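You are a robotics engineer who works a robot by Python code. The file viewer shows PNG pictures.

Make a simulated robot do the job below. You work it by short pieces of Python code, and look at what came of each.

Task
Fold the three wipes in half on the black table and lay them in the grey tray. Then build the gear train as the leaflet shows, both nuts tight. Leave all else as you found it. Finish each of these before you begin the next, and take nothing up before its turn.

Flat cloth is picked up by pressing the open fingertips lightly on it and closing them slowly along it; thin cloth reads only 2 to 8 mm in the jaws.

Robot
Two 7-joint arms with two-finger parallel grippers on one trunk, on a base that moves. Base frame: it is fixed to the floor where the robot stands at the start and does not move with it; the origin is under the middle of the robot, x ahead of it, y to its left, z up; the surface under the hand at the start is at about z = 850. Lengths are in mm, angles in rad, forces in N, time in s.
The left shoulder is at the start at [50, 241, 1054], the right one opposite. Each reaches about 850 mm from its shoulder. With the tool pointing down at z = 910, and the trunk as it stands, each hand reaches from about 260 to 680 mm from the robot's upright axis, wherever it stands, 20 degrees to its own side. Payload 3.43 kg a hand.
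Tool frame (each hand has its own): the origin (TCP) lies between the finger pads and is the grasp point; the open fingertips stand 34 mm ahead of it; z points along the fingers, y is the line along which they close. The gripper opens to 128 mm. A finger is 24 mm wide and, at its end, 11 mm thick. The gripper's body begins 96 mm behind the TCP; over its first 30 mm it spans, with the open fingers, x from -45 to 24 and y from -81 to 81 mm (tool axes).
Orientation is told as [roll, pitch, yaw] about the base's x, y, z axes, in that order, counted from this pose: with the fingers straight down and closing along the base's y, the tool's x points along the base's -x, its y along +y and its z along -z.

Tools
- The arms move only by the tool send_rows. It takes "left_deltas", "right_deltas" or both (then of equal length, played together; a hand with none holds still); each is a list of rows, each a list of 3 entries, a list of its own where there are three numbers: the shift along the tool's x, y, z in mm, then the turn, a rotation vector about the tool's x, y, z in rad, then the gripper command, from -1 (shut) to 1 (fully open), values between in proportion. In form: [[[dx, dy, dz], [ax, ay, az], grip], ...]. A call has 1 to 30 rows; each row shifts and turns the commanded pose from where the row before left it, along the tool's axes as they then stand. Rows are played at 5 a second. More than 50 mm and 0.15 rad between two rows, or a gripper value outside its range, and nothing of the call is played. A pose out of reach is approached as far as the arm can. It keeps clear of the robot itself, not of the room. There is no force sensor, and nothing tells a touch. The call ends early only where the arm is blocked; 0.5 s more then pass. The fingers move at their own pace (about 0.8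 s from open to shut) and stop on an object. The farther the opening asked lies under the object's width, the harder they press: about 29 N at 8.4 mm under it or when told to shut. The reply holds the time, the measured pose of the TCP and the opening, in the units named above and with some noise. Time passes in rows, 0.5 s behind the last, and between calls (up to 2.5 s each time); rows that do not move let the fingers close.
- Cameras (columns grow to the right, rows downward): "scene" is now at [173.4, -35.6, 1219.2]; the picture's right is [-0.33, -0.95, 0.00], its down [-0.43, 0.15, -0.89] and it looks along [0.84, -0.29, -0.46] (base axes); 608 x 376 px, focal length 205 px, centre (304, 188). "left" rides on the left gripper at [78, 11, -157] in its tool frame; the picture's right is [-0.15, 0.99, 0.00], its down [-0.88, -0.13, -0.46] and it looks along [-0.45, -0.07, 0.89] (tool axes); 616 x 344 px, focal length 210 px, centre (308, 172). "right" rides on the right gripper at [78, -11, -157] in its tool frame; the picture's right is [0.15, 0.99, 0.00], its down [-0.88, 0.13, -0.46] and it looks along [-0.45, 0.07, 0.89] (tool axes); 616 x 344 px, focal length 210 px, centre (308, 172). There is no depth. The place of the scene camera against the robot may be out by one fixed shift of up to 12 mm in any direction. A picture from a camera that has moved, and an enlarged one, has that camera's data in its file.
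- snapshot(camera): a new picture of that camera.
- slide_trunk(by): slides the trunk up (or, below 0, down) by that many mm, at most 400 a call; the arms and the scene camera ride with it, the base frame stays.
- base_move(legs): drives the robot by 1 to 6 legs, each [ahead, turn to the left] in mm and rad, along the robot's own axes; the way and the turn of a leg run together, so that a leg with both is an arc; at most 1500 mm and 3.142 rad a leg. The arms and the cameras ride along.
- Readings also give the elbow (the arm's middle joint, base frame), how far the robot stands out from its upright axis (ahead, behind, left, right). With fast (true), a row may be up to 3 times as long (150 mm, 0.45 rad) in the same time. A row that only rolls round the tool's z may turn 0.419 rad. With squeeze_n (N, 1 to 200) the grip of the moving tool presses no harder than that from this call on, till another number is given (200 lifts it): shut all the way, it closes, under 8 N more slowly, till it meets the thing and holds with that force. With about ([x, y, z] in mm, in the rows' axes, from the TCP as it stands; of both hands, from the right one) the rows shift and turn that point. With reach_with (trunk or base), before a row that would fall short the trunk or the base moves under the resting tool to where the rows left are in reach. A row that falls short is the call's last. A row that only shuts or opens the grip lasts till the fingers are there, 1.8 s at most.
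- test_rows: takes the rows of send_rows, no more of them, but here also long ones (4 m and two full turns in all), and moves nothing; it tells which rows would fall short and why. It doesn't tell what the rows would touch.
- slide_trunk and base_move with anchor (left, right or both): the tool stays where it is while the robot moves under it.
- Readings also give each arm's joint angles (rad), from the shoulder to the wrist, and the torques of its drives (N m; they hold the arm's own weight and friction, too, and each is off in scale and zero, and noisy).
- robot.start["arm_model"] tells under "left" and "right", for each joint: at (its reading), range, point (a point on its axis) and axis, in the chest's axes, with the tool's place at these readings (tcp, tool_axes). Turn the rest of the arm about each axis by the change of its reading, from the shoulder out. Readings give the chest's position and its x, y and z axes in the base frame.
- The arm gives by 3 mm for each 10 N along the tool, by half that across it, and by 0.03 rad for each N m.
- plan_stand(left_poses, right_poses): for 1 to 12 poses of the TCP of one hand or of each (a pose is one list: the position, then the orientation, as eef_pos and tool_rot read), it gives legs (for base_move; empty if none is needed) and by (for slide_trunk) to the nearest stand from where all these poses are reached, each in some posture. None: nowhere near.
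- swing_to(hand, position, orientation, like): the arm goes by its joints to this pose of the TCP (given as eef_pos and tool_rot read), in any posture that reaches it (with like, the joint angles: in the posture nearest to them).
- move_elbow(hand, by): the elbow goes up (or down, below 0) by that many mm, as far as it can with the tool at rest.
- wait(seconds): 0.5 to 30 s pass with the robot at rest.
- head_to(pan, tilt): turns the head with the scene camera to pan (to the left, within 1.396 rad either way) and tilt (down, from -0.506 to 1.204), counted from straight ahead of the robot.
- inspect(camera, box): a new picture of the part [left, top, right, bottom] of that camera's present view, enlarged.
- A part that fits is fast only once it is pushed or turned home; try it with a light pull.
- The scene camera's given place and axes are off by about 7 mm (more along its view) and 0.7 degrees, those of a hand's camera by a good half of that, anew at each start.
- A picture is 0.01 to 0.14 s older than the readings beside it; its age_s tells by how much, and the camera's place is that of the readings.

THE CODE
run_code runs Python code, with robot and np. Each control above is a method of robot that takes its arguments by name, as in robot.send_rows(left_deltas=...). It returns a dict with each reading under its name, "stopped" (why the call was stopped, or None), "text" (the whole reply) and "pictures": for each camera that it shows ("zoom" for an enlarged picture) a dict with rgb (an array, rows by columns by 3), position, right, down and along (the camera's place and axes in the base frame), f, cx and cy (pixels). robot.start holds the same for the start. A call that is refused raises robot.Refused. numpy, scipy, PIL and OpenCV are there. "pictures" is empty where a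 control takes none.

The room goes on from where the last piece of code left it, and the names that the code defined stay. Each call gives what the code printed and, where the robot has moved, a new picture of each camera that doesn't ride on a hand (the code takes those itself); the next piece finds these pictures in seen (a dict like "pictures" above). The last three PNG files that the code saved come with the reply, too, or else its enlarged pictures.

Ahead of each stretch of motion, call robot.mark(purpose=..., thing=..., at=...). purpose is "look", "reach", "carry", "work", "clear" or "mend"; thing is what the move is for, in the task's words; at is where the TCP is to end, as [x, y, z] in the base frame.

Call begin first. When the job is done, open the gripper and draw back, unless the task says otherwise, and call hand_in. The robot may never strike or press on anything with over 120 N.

Request:
begin()

```text
The code runs in /workdir/runs/start0.
time_s: 0.0
left_eef_pos: [348.1, 134.2, 1080.9]
left_tool_rot: [0.0, -0.002, 0.002]
left_gripper_width: 128.1
left_joint angles: [2.175, 0.609, -1.421, 1.796, 2.196, -1.906, 1.337]
left_joint torques: [10.04, -1.28, 4.68, -1.95, -0.05, 0.05, -0.03]
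left_elbow: [267.0, 402.0, 1207.0]
right_eef_pos: [466.0, -203.2, 1001.1]
right_tool_rot: [0.002, 0.0, -0.003]
right_gripper_width: 128.1
right_joint angles: [1.941, 0.695, -1.506, 1.588, -1.271, 1.861, -2.19]
right_joint torques: [11.22, -0.5, 5.4, -1.26, 0.16, -0.16, 0.02]
right_elbow: [284.0, -424.0, 1146.0]
trunk travel left (down, up): [-225.0, 176.0]
robot x, y, heading: [0.9, -2.4, -0.0]
stands out: [510.0, 280.0, 460.0, 490.0]
chest position: [-0.0, -0.0, 1053.8]
chest axes: [[1.0, 0.0, 0.0], [0.0, 1.0, 0.0], [0.0, 0.0, 1.0]]
head pan, tilt: [-0.332, 0.476]
at 0 s; pictures: scene
```

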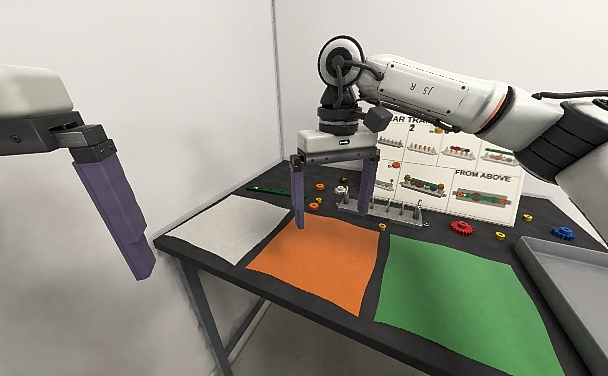

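```python
import json
s=robot.start
for k,v in s.items():
    if k not in('pictures',): print(k, v)
from PIL import Image
def save(p,name,scale=1):
    im=Image.fromarray(np.asarray(p['rgb']).astype(np.uint8))
    if scale!=1: im=im.resize((im.width*scale,im.height*scale),Image.LANCZOS)
    im.save(name)
r=robot.snapshot(camera='left'); save(r['pictures']['left'],'l.png',2); print({k:v for k,v in r['pictures']['left'].items() if k!='rgb'})
r=robot.snapshot(camera='right'); save(r['pictures']['right'],'r.png',2); print({k:v for k,v in r['pictures']['right'].items() if k!='rgb'})
r=robot.snapshot(camera='scene'); save(r['pictures']['scene'],'s.png',2); print({k:v for k,v in r['pictures']['scene'].items() if k!='rgb'})
```

```text
stopped None
text time_s: 0.0
left_eef_pos: [348.1, 134.2, 1080.9]
left_tool_rot: [0.0, -0.002, 0.002]
left_gripper_width: 128.1
left_joint angles: [2.175, 0.609, -1.421, 1.796, 2.196, -1.906, 1.337]
left_joint torques: [10.04, -1.28, 4.68, -1.95, -0.05, 0.05, -0.03]
left_elbow: [267.0, 402.0, 1207.0]
right_eef_pos: [466.0, -203.2, 1001.1]
right_tool_rot: [0.002, 0.0, -0.003]
right_gripper_width: 128.1
right_joint angles: [1.941, 0.695, -1.506, 1.588, -1.271, 1.861, -2.19]
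right_joint torques: [11.22, -0.5, 5.4, -1.26, 0.16, -0.16, 0.02]
right_elbow: [284.0, -424.0, 1146.0]
trunk travel left (down, up): [-225.0, 176.0]
robot x, y, heading: [0.9, -2.4, -0.0]
stands out: [510.0, 280.0, 460.0, 490.0]
chest position: [-0.0, -0.0, 1053.8]
chest axes: [[1.0, 0.0, 0.0], [0.0, 1.0, 0.0], [0.0, 0.0, 1.0]]
head pan, tilt: [-0.332, 0.476]
time_s 0.0
left_eef_pos [348.1, 134.2, 1080.9]
left_tool_rot [0.0, -0.002, 0.002]
left_gripper_width 128.1
left_joint angles [2.175, 0.609, -1.421, 1.796, 2.196, -1.906, 1.337]
left_joint torques [10.04, -1.28, 4.68, -1.95, -0.05, 0.05, -0.03]
left_elbow [267.0, 402.0, 1207.0]
right_eef_pos [466.0, -203.2, 1001.1]
right_tool_rot [0.002, 0.0, -0.003]
right_gripper_width 128.1
right_joint angles [1.941, 0.695, -1.506, 1.588, -1.271, 1.861, -2.19]
right_joint torques [11.22, -0.5, 5.4, -1.26, 0.16, -0.16, 0.02]
right_elbow [284.0, -424.0, 1146.0]
trunk travel left (down, up) [-225.0, 176.0]
robot x, y, heading [0.9, -2.4, -0.0]
stands out [510.0, 280.0, 460.0, 490.0]
chest position [-0.0, -0.0, 1053.8]
chest axes [[1.0, 0.0, 0.0], [0.0, 1.0, 0.0], [0.0, 0.0, 1.0]]
head pan, tilt [-0.332, 0.476]
arm_model {'left': {'at': [2.17555, 0.6086, -1.42122, 1.79612, 2.1958, -1.90538, 1.33657], 'range': [[-1.15192, 2.96706], [-0.40143, 2.56563], [-2.56563, 2.56563], [0.03491, 2.51327], [-2.86234, 2.86234], [-2.00713, 2.00713], [-3.00197, 3.00197]], 'point': [[50.0, 176.8, 0.0], [50.0, 241.2, 0.0], [112.8, 294.3, 43.4], [266.8, 402.2, 153.5], [302.8, 321.5, 196.1], [347.7, 134.1, 263.1], [347.8, 134.1, 208.1]], 'axis': [[0.0, -1.0, 0.0], [-0.5685, 0.0, 0.8227], [-0.6749, -0.5718, -0.4664], [0.6323, -0.1223, -0.765], [-0.2199, 0.9185, -0.3286], [-0.9724, -0.2334, -0.0016], [-0.0016, -0.0001, 1.0]], 'slides': [False, False, False, False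, False, False, False], 'tcp': [348.1, 134.2, 27.1], 'tool_axes': [[-1.0, -0.0012, -0.0016], [-0.0012, 1.0, 0.0001], [0.0016, 0.0001, -1.0]]}, 'right': {'at': [1.94011, 0.69482, -1.5057, 1.58877, -1.27147, 1.85982, -2.19091], 'range': [[-1.15192, 2.96706], [-0.40143, 2.56563], [-2.56563, 2.56563], [0.03491, 2.51327], [-2.86234, 2.86234], [-2.00713, 2.00713], [-3.00197, 3.00197]], 'point': [[50.0, -176.7, 0.0], [50.0, -241.1, 0.0], [116.6, -300.7, 25.8], [283.5, -424.3, 91.8], [351.8, -362.1, 124.9], [465.8, -203.4, 183.3], [465.9, -203.3, 128.3]], 'axis': [[0.0, -1.0, 0.0], [0.361, 0.0, -0.9326], [0.7164, -0.6402, 0.2773], [-0.3991, -0.0499, 0.9156], [0.5593, 0.778, 0.2862], [-0.812, 0.5837, 0.0], [0.0008, 0.0011, -1.0]], 'slides': [False, False, False, False, False, False, False], 'tcp': [466.0, -203.2, -52.7], 'tool_axes': [[-1.0, 0.0031, -0.0008], [0.0031, 1.0, 0.0011], [0.0008, 0.0011, -1.0]]}}
{'position': array([ 269.5,  145.7, 1238.7]), 'right': array([1.446e-01, 9.895e-01, 7.000e-04]), 'down': array([ 0.8801, -0.129 ,  0.457 ]), 'along': array([ 0.4522, -0.0655, -0.8895]), 'f': 210.1, 'cx': 308.0, 'cy': 172.0, 'age_s': 0.013}
{'position': array([ 388.6, -214.3, 1159.1]), 'right': array([-0.144 ,  0.9896,  0.0015]), 'down': array([0.8806, 0.1275, 0.4564]), 'along': array([ 0.4515,  0.067 , -0.8898]), 'f': 210.1, 'cx': 308.0, 'cy': 172.0, 'age_s': 0.019}
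{'position': array([ 173.4,  -35.6, 1219.2]), 'right': array([-0.3255, -0.9456,  0.    ]), 'down': array([-0.4331,  0.1491, -0.8889]), 'along': array([ 0.8405, -0.2893, -0.4581]), 'f': 204.6, 'cx': 304.0, 'cy': 188.0, 'age_s': 0.018}
at 0 s; pictures: l.png, r.png, s.png
```

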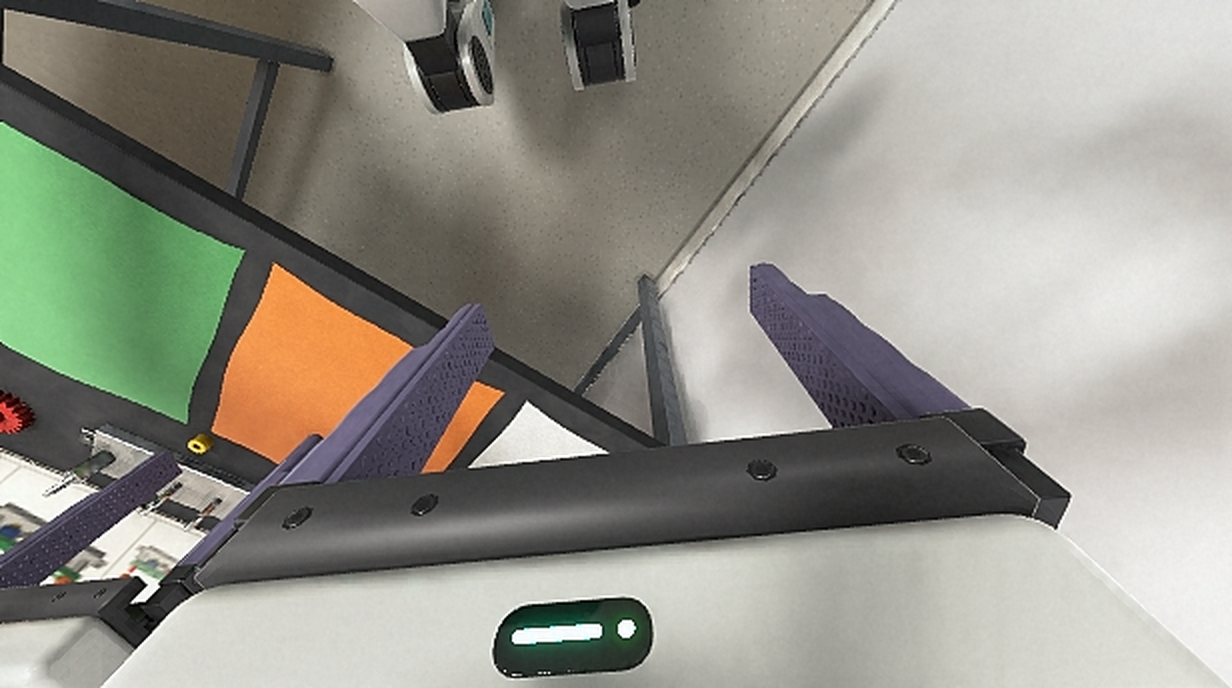

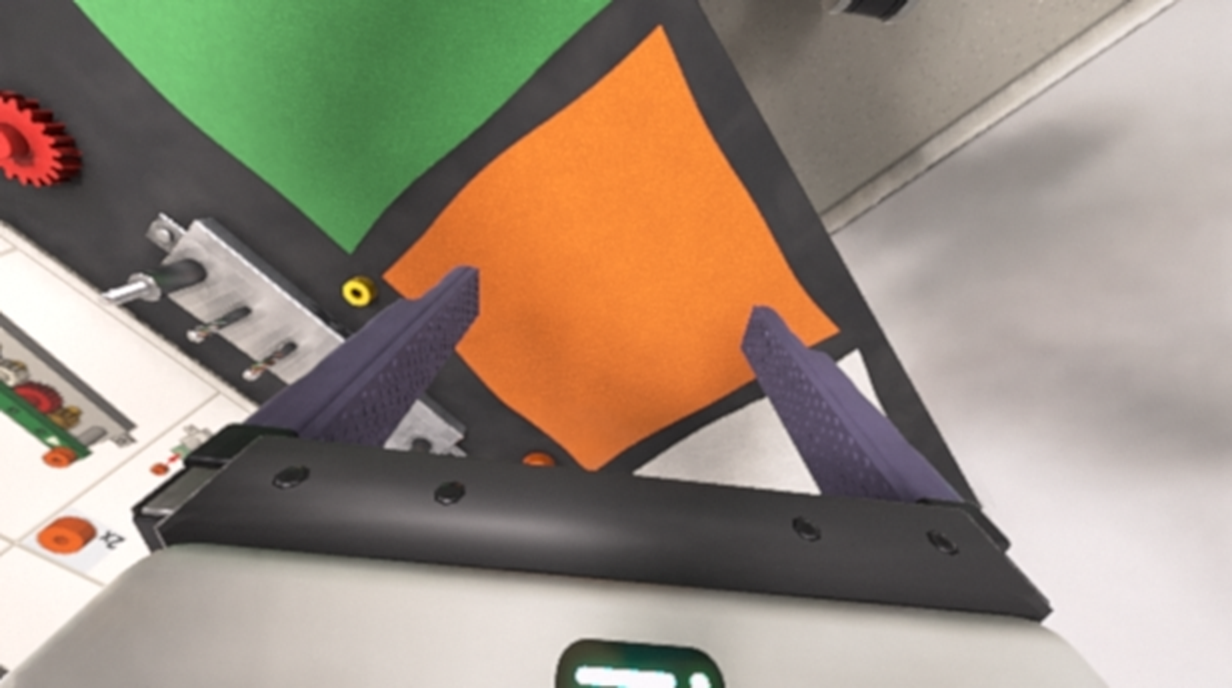

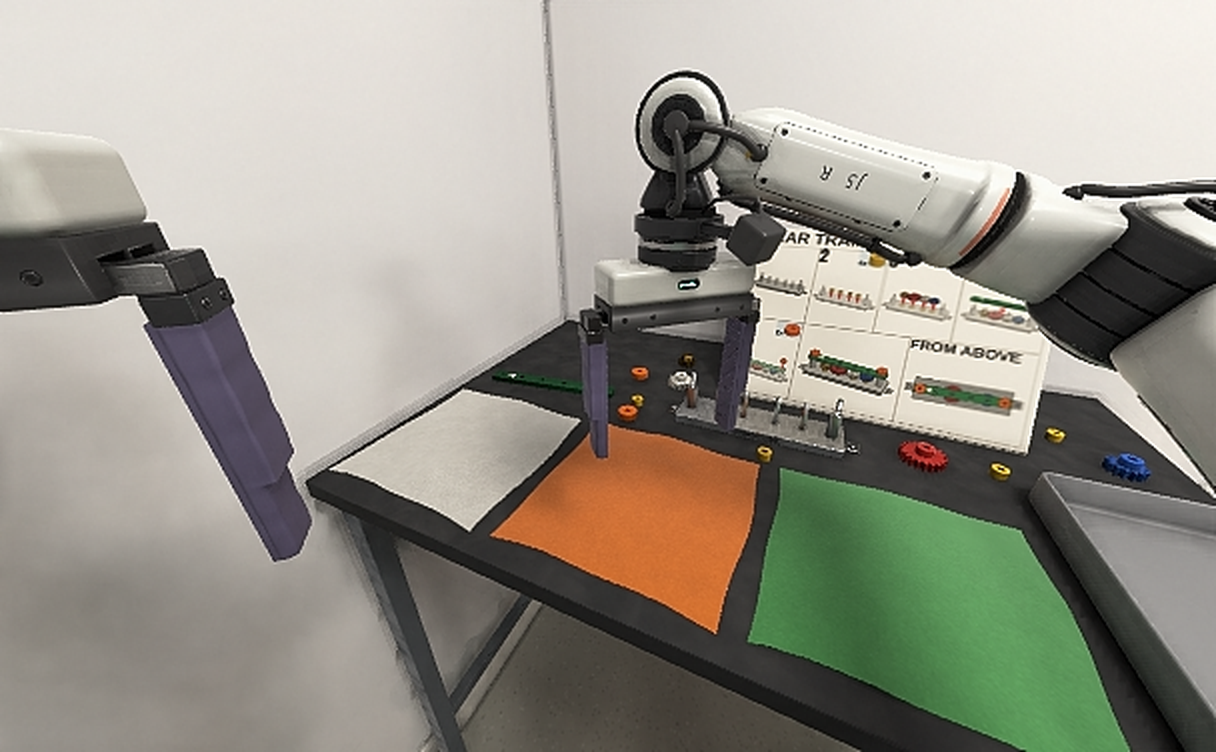

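```python
import cv2, numpy as np
from scipy.spatial.transform import Rotation as Rot
np.set_printoptions(precision=2,suppress=True)
def ray(p,u,v):
    d=np.array(p['along'])+np.array(p['right'])*(u-p['cx'])/p['f']+np.array(p['down'])*(v-p['cy'])/p['f']
    return d/np.linalg.norm(d)
def hit(p,u,v,z=850):
    d=ray(p,u,v);o=np.array(p['position']);return o+d*(z-o[2])/d[2]
def proj(p,X):
    d=np.asarray(X,float)-np.array(p['position'])
    a=d@np.array(p['along'])
    return np.stack([p['cx']+p['f']*(d@np.array(p['right']))/a,p['cy']+p['f']*(d@np.array(p['down']))/a],-1)
def tri(obs):
    A=np.zeros((3,3));b=np.zeros(3)
    for p,u,v in obs:
        d=ray(p,u,v);M=np.eye(3)-np.outer(d,d);A+=M;b+=M@np.array(p['position'])
    X=np.linalg.solve(A,b)
    return X,[proj(p,X)-[u,v] for p,u,v in obs]
def ortho(p,c,yaw,w,h,s=1.0,z=850,name=None,grid=50):
    # top view: up=dir yaw, right = to its right
    f=np.array([np.cos(yaw),np.sin(yaw),0]);rt=np.array([np.sin(yaw),-np.cos(yaw),0])
    W,H=int(w*s),int(h*s)
    uu,vv=np.meshgrid(np.arange(W),np.arange(H))
    X=np.array([c[0],c[1],z])+((uu-W/2)/s)[...,None]*rt+((H/2-vv)/s)[...,None]*f
    uv=proj(p,X).astype(np.float32)
    behind=((X-np.array(p['position']))@np.array(p['along']))<=0
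    uv[behind]=-100
    im=cv2.remap(np.asarray(p['rgb']).astype(np.uint8),uv[...,0]-0.5,uv[...,1]-0.5,cv2.INTER_CUBIC)
    if name: Image.fromarray(im).save(name)
    return im
S0=r['pictures']['scene']
for n,uv in dict(tcorner=(307,486),tedge=(860,745),wl=(330,470),wn=(470,530),wf=(465,390),wfr=(582,420),on=(492,537),onr=(717,632),ofr=(760,464),gl=(749,641),gf=(781,469),gfr=(1022,530),tfar=(570,320)).items():
    print(n,hit(S0,uv[0]/2,uv[1]/2))
robot.mark(purpose='look',thing='grey tray and table',at=[466,-203,1001])
r=robot.head_to(pan=-1.0,tilt=0.6)
S1=robot.snapshot(camera='scene')['pictures']['scene']; save(S1,'s.png',2)
print({k:v for k,v in S1.items() if k!='rgb'})
```

```text
tcorner [683.73 200.81 850.  ]
tedge [ 246.52 -251.66  850.  ]
wl [709.75 180.34 850.  ]
wn [540.11   4.32 850.  ]
wf [883.39  -0.64 850.  ]
wfr [ 716.59 -177.75  850.  ]
on [521.82 -18.5  850.  ]
onr [ 349.17 -198.65  850.  ]
ofr [ 529.63 -381.61  850.  ]
gl [ 333.35 -220.8   850.  ]
gf [ 511.47 -402.04  850.  ]
gfr [ 335.58 -589.83  850.  ]
tfar [1193.92 -279.09  850.  ]
{'position': array([ 126.7,  -88.4, 1205.8]), 'right': array([-0.84, -0.54,  0.  ]), 'down': array([-0.31,  0.48, -0.82]), 'along': array([ 0.45, -0.69, -0.57]), 'f': 204.6, 'cx': 304.0, 'cy': 188.0, 'age_s': 0.04}
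at 1 s; pictures: scene, s.png
```

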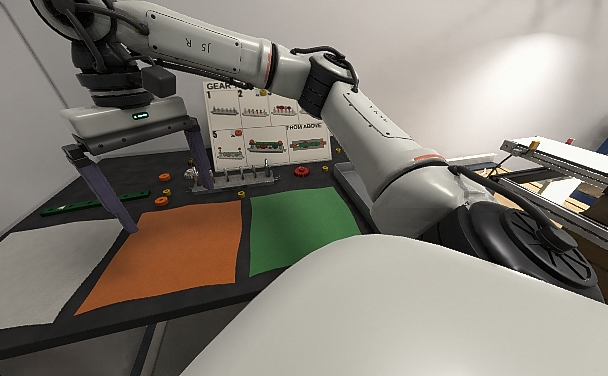

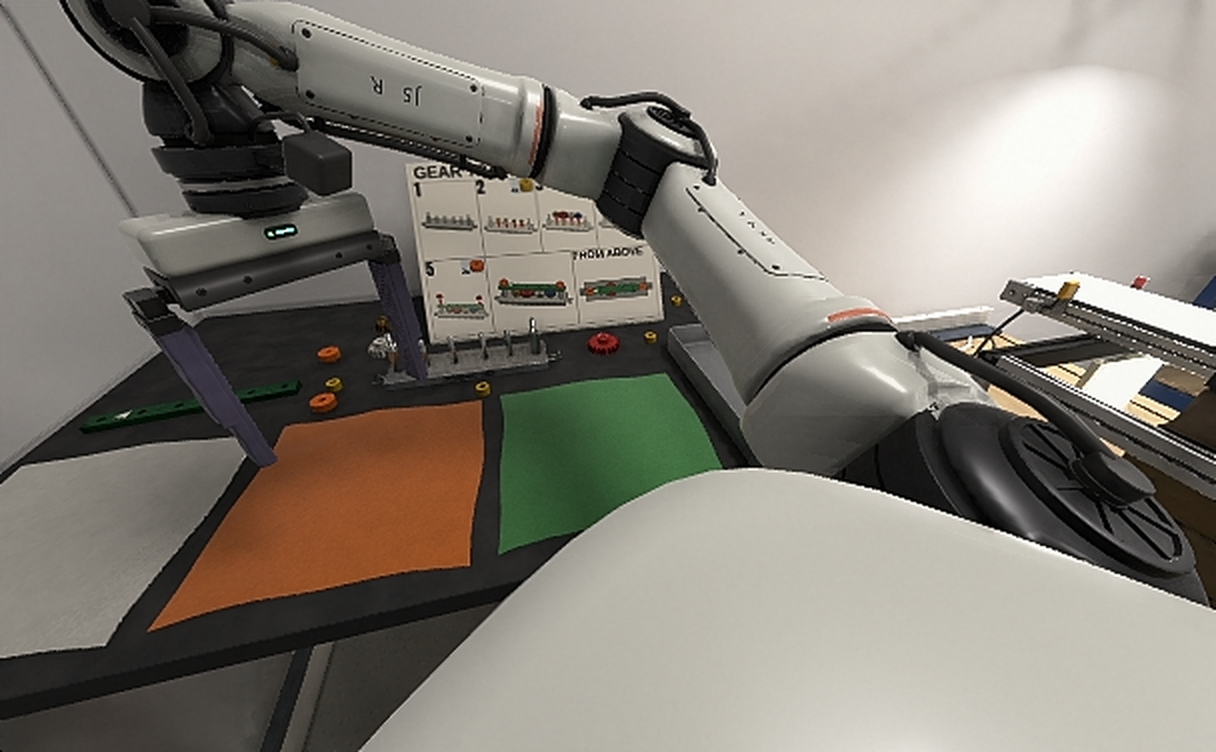

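```python
z=robot.inspect(camera='scene',box=[195,75,345,175])['pictures']['zoom']; save(z,'z1.png',2); print(z['rgb'].shape, z['f'])
YAW=-0.768
im=ortho(S0,[500,-250],YAW,1400,900,1.0,name='o0.png')
im=ortho(S1,[500,-250],YAW,1400,900,1.0,name='o1.png')
```

```text
(376, 608, 3) 769.4
at 1 s; pictures: z1.png, o0.png, o1.png
```

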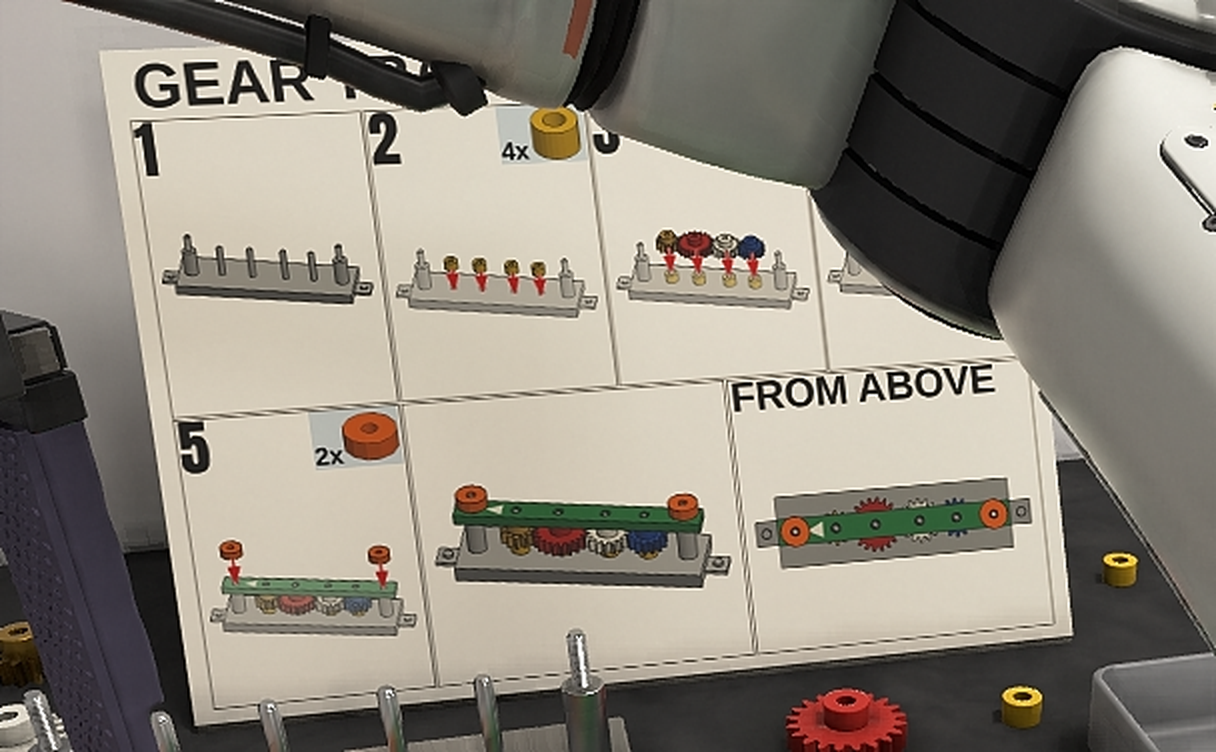

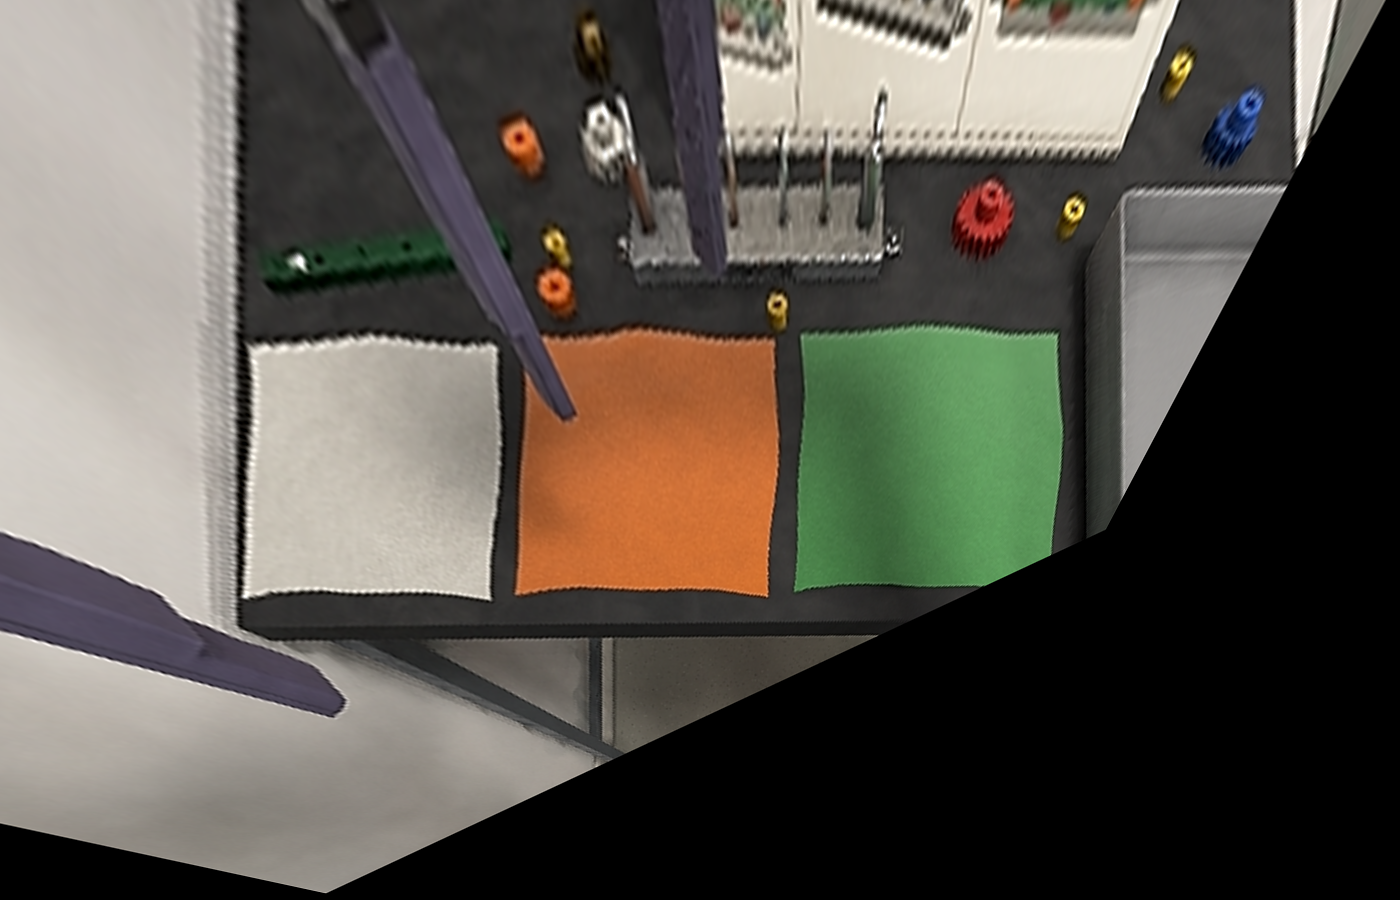

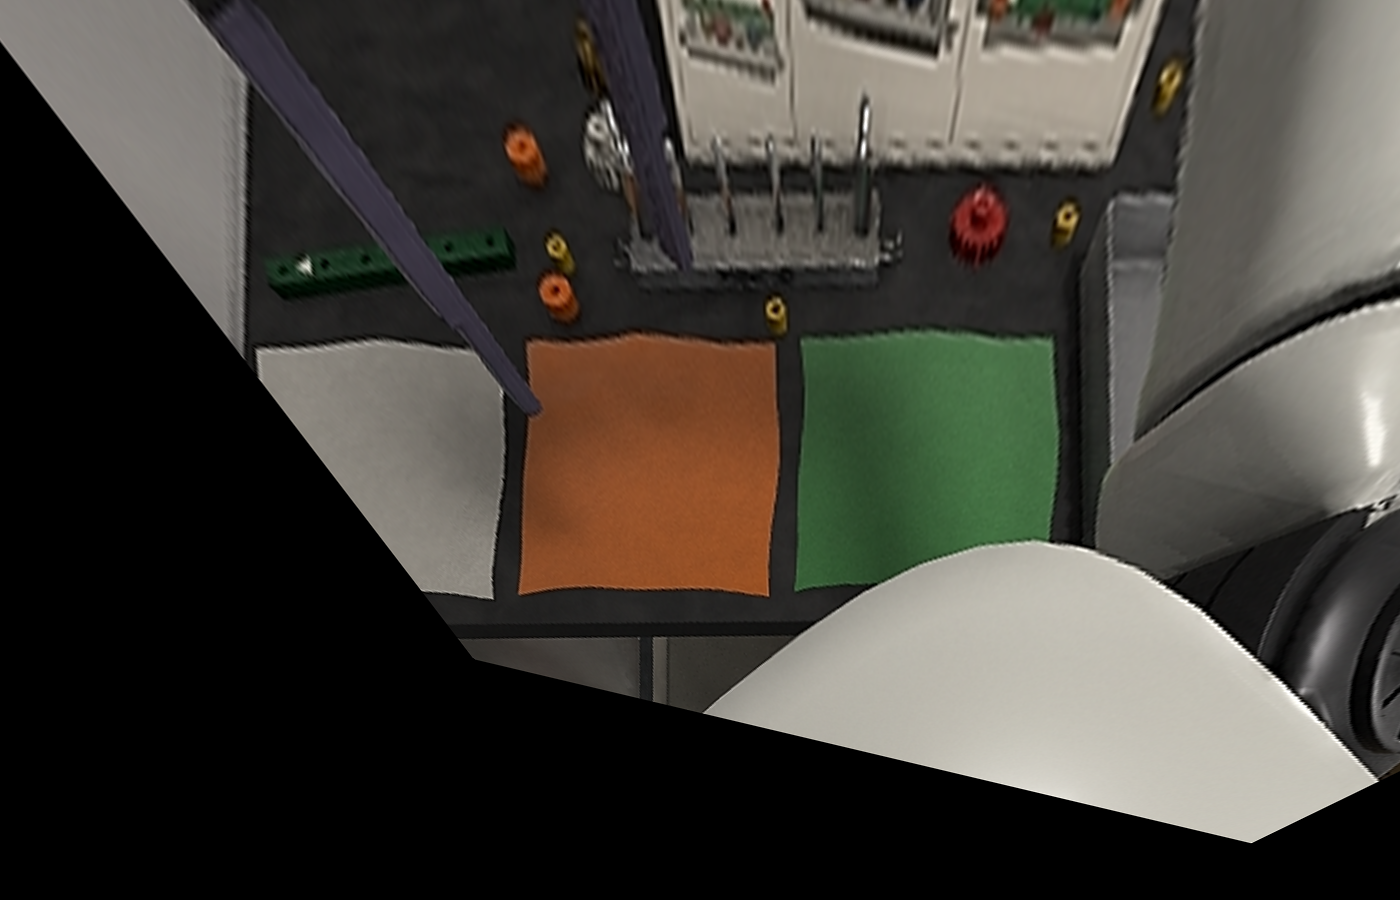

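```python
A_=np.array([np.cos(YAW),np.sin(YAW),0]);B_=np.array([-np.sin(YAW),np.cos(YAW),0])
def T(X): X=np.asarray(X,float); return np.stack([X@A_,X@B_,X[...,2]],-1)
def Wd(t): t=np.asarray(t,float); return t[...,0:1]*A_+t[...,1:2]*B_+t[...,2:3]*np.array([0,0,1.])
L0=robot.snapshot(camera='left')['pictures']['left']
R0=robot.snapshot(camera='right')['pictures']['right']
for n,uv in dict(sk1=(870,0),sk2=(665,275),legfoot=(646,280),foot2=(330,64),wheel1=(465,105),wheel2=(603,88)).items():
    print(n,T(hit(L0,uv[0]/2,uv[1]/2,0)),hit(L0,uv[0]/2,uv[1]/2,0))
for n,uv in dict(sk1=(1140,0),sk2=(828,222)).items():
    print(n,T(hit(R0,uv[0]/2,uv[1]/2,0)))
# triangulate cloth corners
X,e=tri([(L0,273/2,263/2),(R0,661/2,26/2),(S0,717/2,632/2),(S1,470/2,565/2)]);print(T(X),e)
X,e=tri([(L0,503/2,392/2),(R0,839/2,331/2),(S0,492/2,537/2),(S1,149/2,630/2)]);print(T(X),e)
X,e=tri([(L0,212/2,431/2),(R0,383/2,277/2),(S0,760/2,464/2),(S1,481/2,403/2)]);print(T(X),e)
z=robot.inspect(camera='left',box=[250,0,500,250])['pictures']['zoom']; save(z,'z1.png',2)
z=robot.inspect(camera='scene',box=[408,100,608,240])['pictures']['zoom']; save(z,'z2.png',2)
Image.fromarray(np.asarray(S0['rgb']).astype(np.uint8)).crop((120,130,330,330)).resize((1050,1000),Image.LANCZOS).save('z3.png')
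```

```text
sk1 [-469.68  618.91    0.  ] [ 92.12 771.47   0.  ]
sk2 [329.06 647.23  -0.  ] [686.32 236.96  -0.  ]
legfoot [375.57 609.77   0.  ] [693.76 177.7    0.  ]
foot2 [ 389.57 -362.75    0.  ] [  28.22 -531.56    0.  ]
wheel1 [275.17 -52.6    0.  ] [ 161.39 -228.99    0.  ]
wheel2 [ 38.1  213.43   0.  ] [175.68 127.05   0.  ]
sk1 [-632.14  620.21    0.  ]
sk2 [111.82 644.88   0.  ]
[376.49  95.95 860.62] [array([-4.01,  3.05]), array([2.06, 5.3 ]), array([1.42, 4.03]), array([0.37, 2.29])]
[377.72 339.6  859.07] [array([-2.44,  2.35]), array([-0.35,  2.02]), array([-0.16,  2.1 ]), array([-2.04,  4.23])]
[627.2   91.58 854.84] [array([-3.27,  2.7 ]), array([2.29, 2.  ]), array([0.17, 2.9 ]), array([ 0.43, -0.06])]
at 1 s; pictures: z1.png, z2.png, z3.png
```

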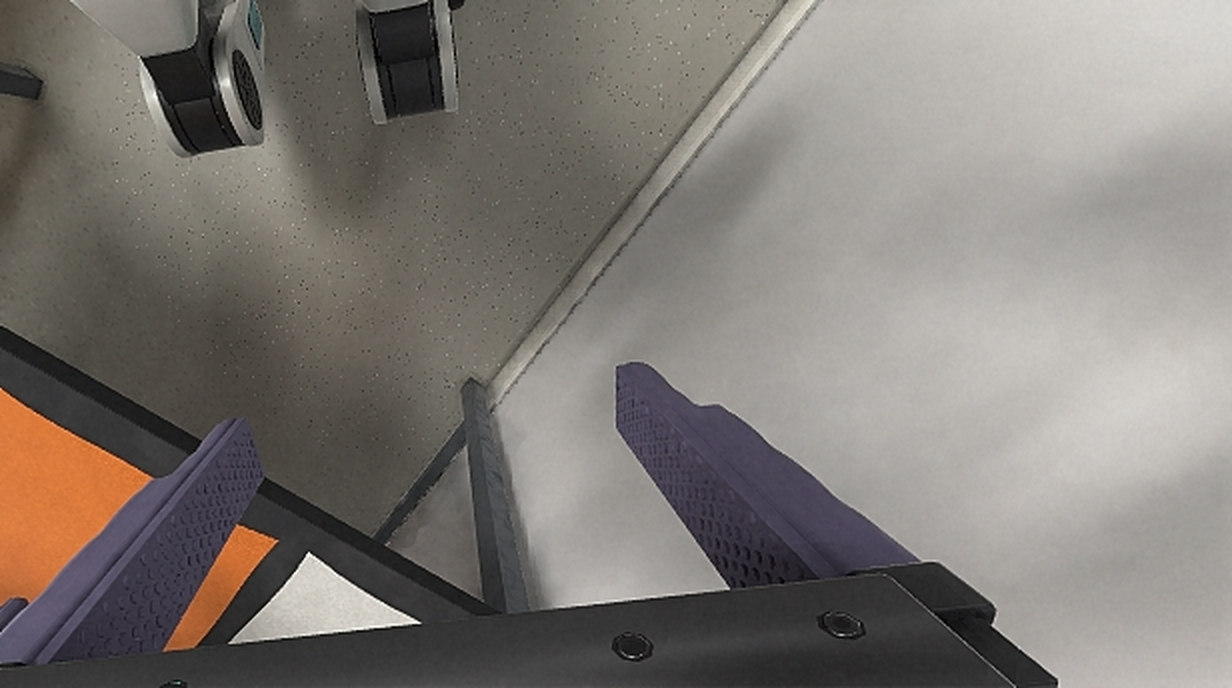

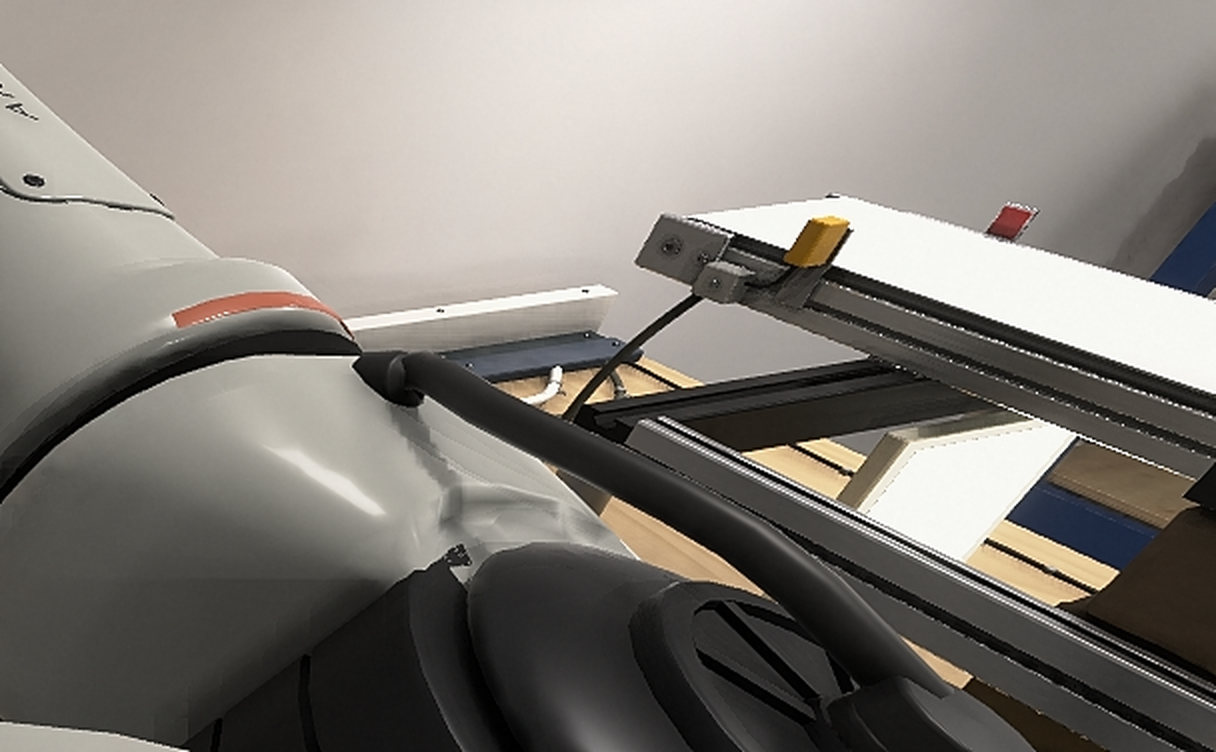

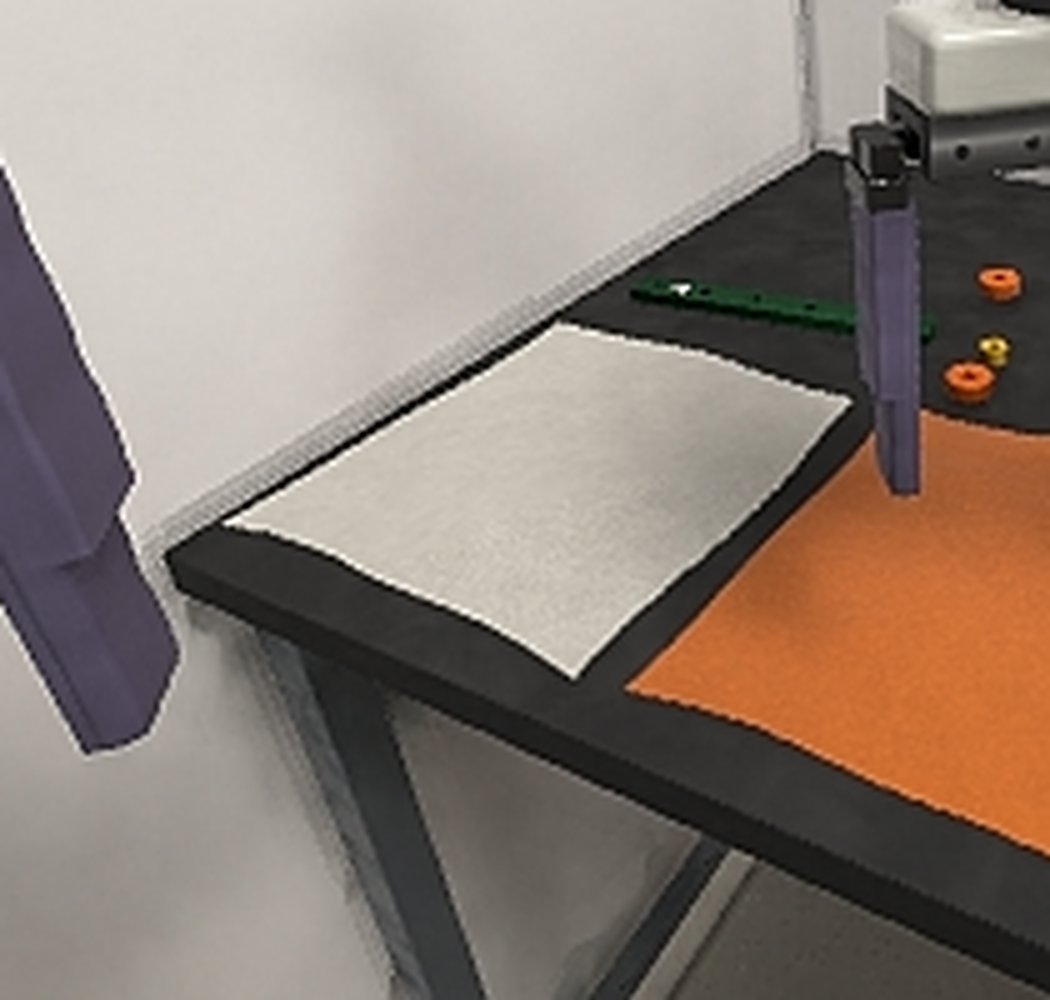

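```python
robot.mark(purpose='reach',thing='green wipe',at=Wd([545,-170,1001]).tolist())
r=robot.base_move(legs=[[85,-0.768]]); print(r['text'])
r=robot.head_to(pan=-0.15,tilt=0.65)
S2=robot.snapshot(camera='scene')['pictures']['scene']; save(S2,'s.png',2)
R1=robot.snapshot(camera='right')['pictures']['right']; save(R1,'r.png',2)
L1=robot.snapshot(camera='left')['pictures']['left']; save(L1,'l.png',2)
```

```text
time_s: 4.0
left_eef_pos: [420.4, -178.8, 1080.9]
left_tool_rot: [0.0, -0.002, -0.775]
left_gripper_width: 128.1
left_joint angles: [2.175, 0.609, -1.421, 1.796, 2.196, -1.906, 1.337]
left_joint torques: [9.87, -0.82, 4.8, -1.66, -0.06, 0.12, -0.01]
left_elbow: [550.0, 69.0, 1207.0]
right_eef_pos: [267.8, -502.3, 1000.8]
right_tool_rot: [0.002, 0.0, -0.778]
right_gripper_width: 128.1
right_joint angles: [1.939, 0.696, -1.504, 1.592, -1.272, 1.859, -2.19]
right_joint torques: [11.24, -0.87, 5.36, -1.69, 0.13, -0.08, 0.02]
right_elbow: [-17.0, -533.0, 1145.0]
trunk travel left (down, up): [-225.0, 176.0]
robot x, y, heading: [79.6, -29.9, -0.775]
stands out: [510.0, 280.0, 460.0, 490.0]
chest position: [77.7, -31.0, 1053.8]
chest axes: [[0.7141, -0.7001, 0.0001], [0.7001, 0.7141, -0.0002], [0.0001, 0.0002, 1.0]]
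head pan, tilt: [-1.0, 0.6]
at 6 s; pictures: scene, s.png, r.png, l.png
```

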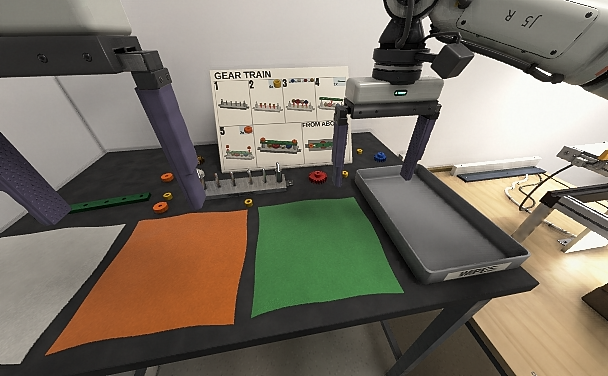

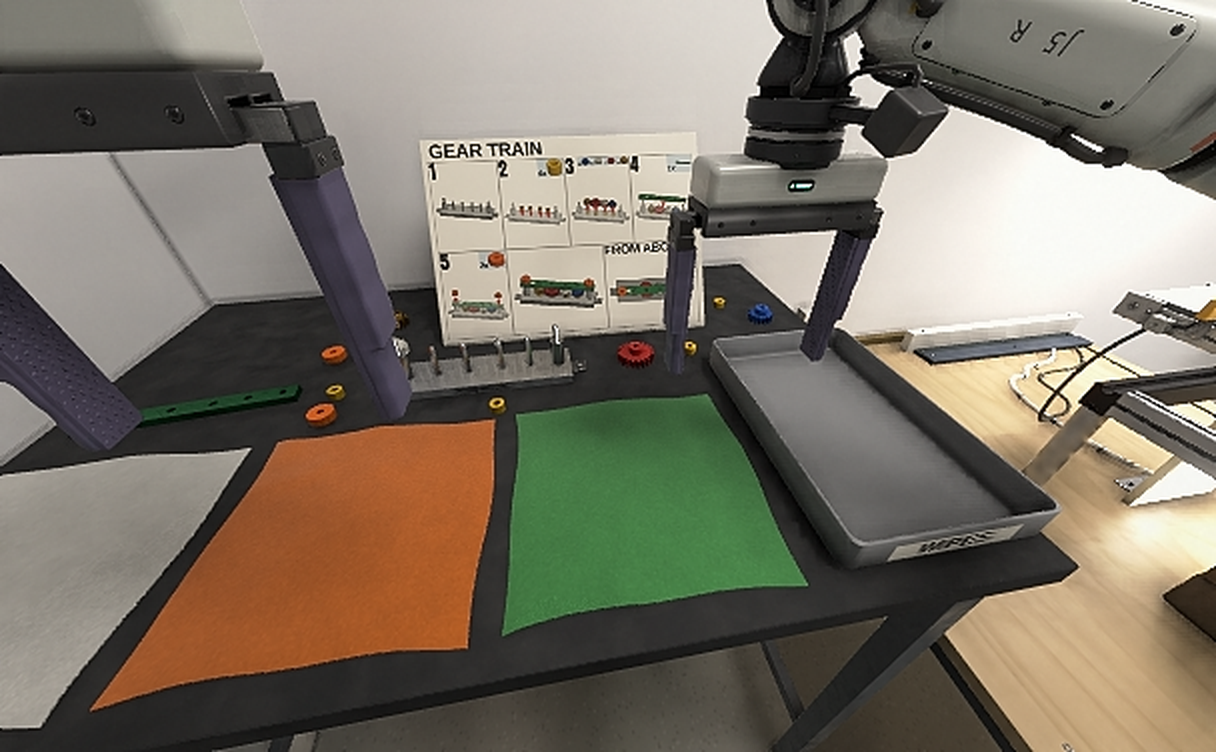

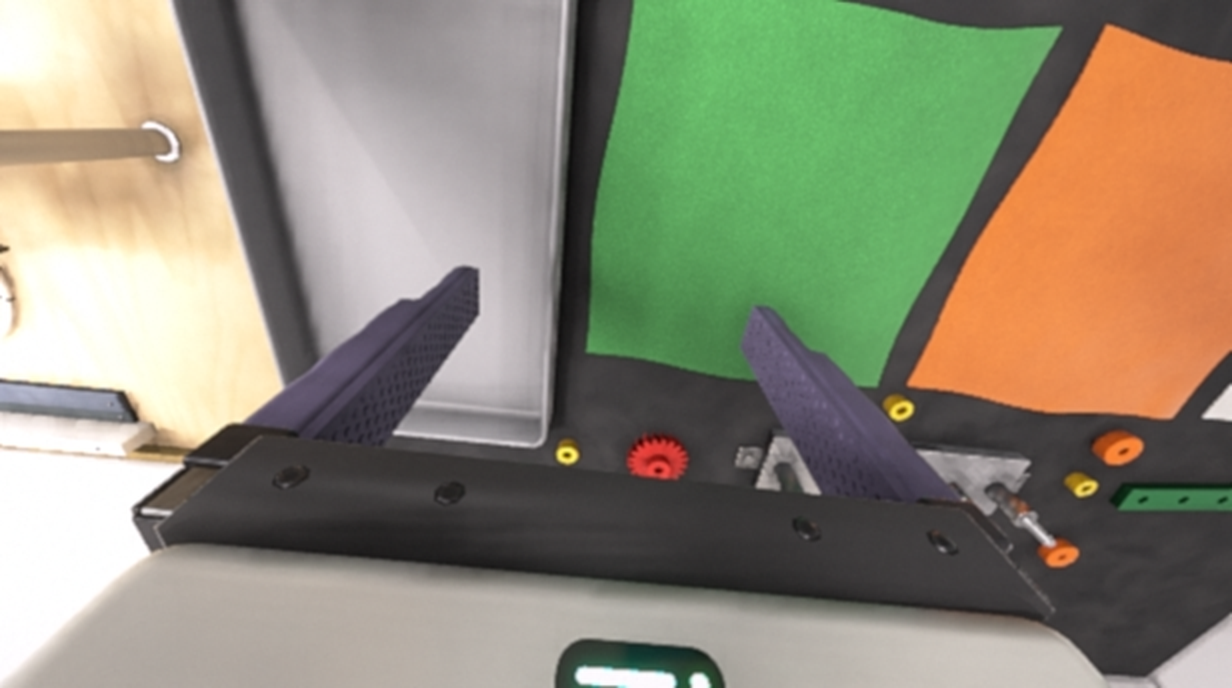

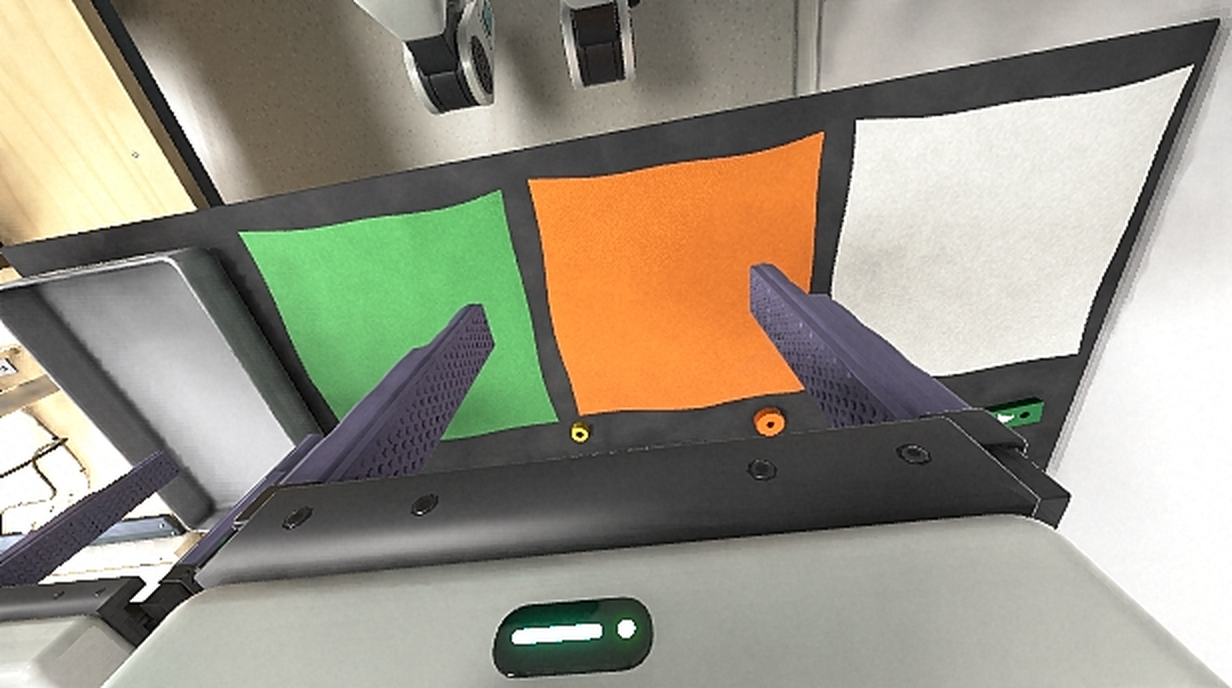

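```python
z=robot.inspect(camera='scene',box=[205,65,305,127])['pictures']['zoom']; save(z,'z1.png',2)
z=robot.inspect(camera='scene',box=[265,65,365,127])['pictures']['zoom']; save(z,'z2.png',2)
z=robot.inspect(camera='scene',box=[212,115,312,177])['pictures']['zoom']; save(z,'z3.png',2)
```

```text
at 6 s; pictures: z1.png, z2.png, z3.png
```

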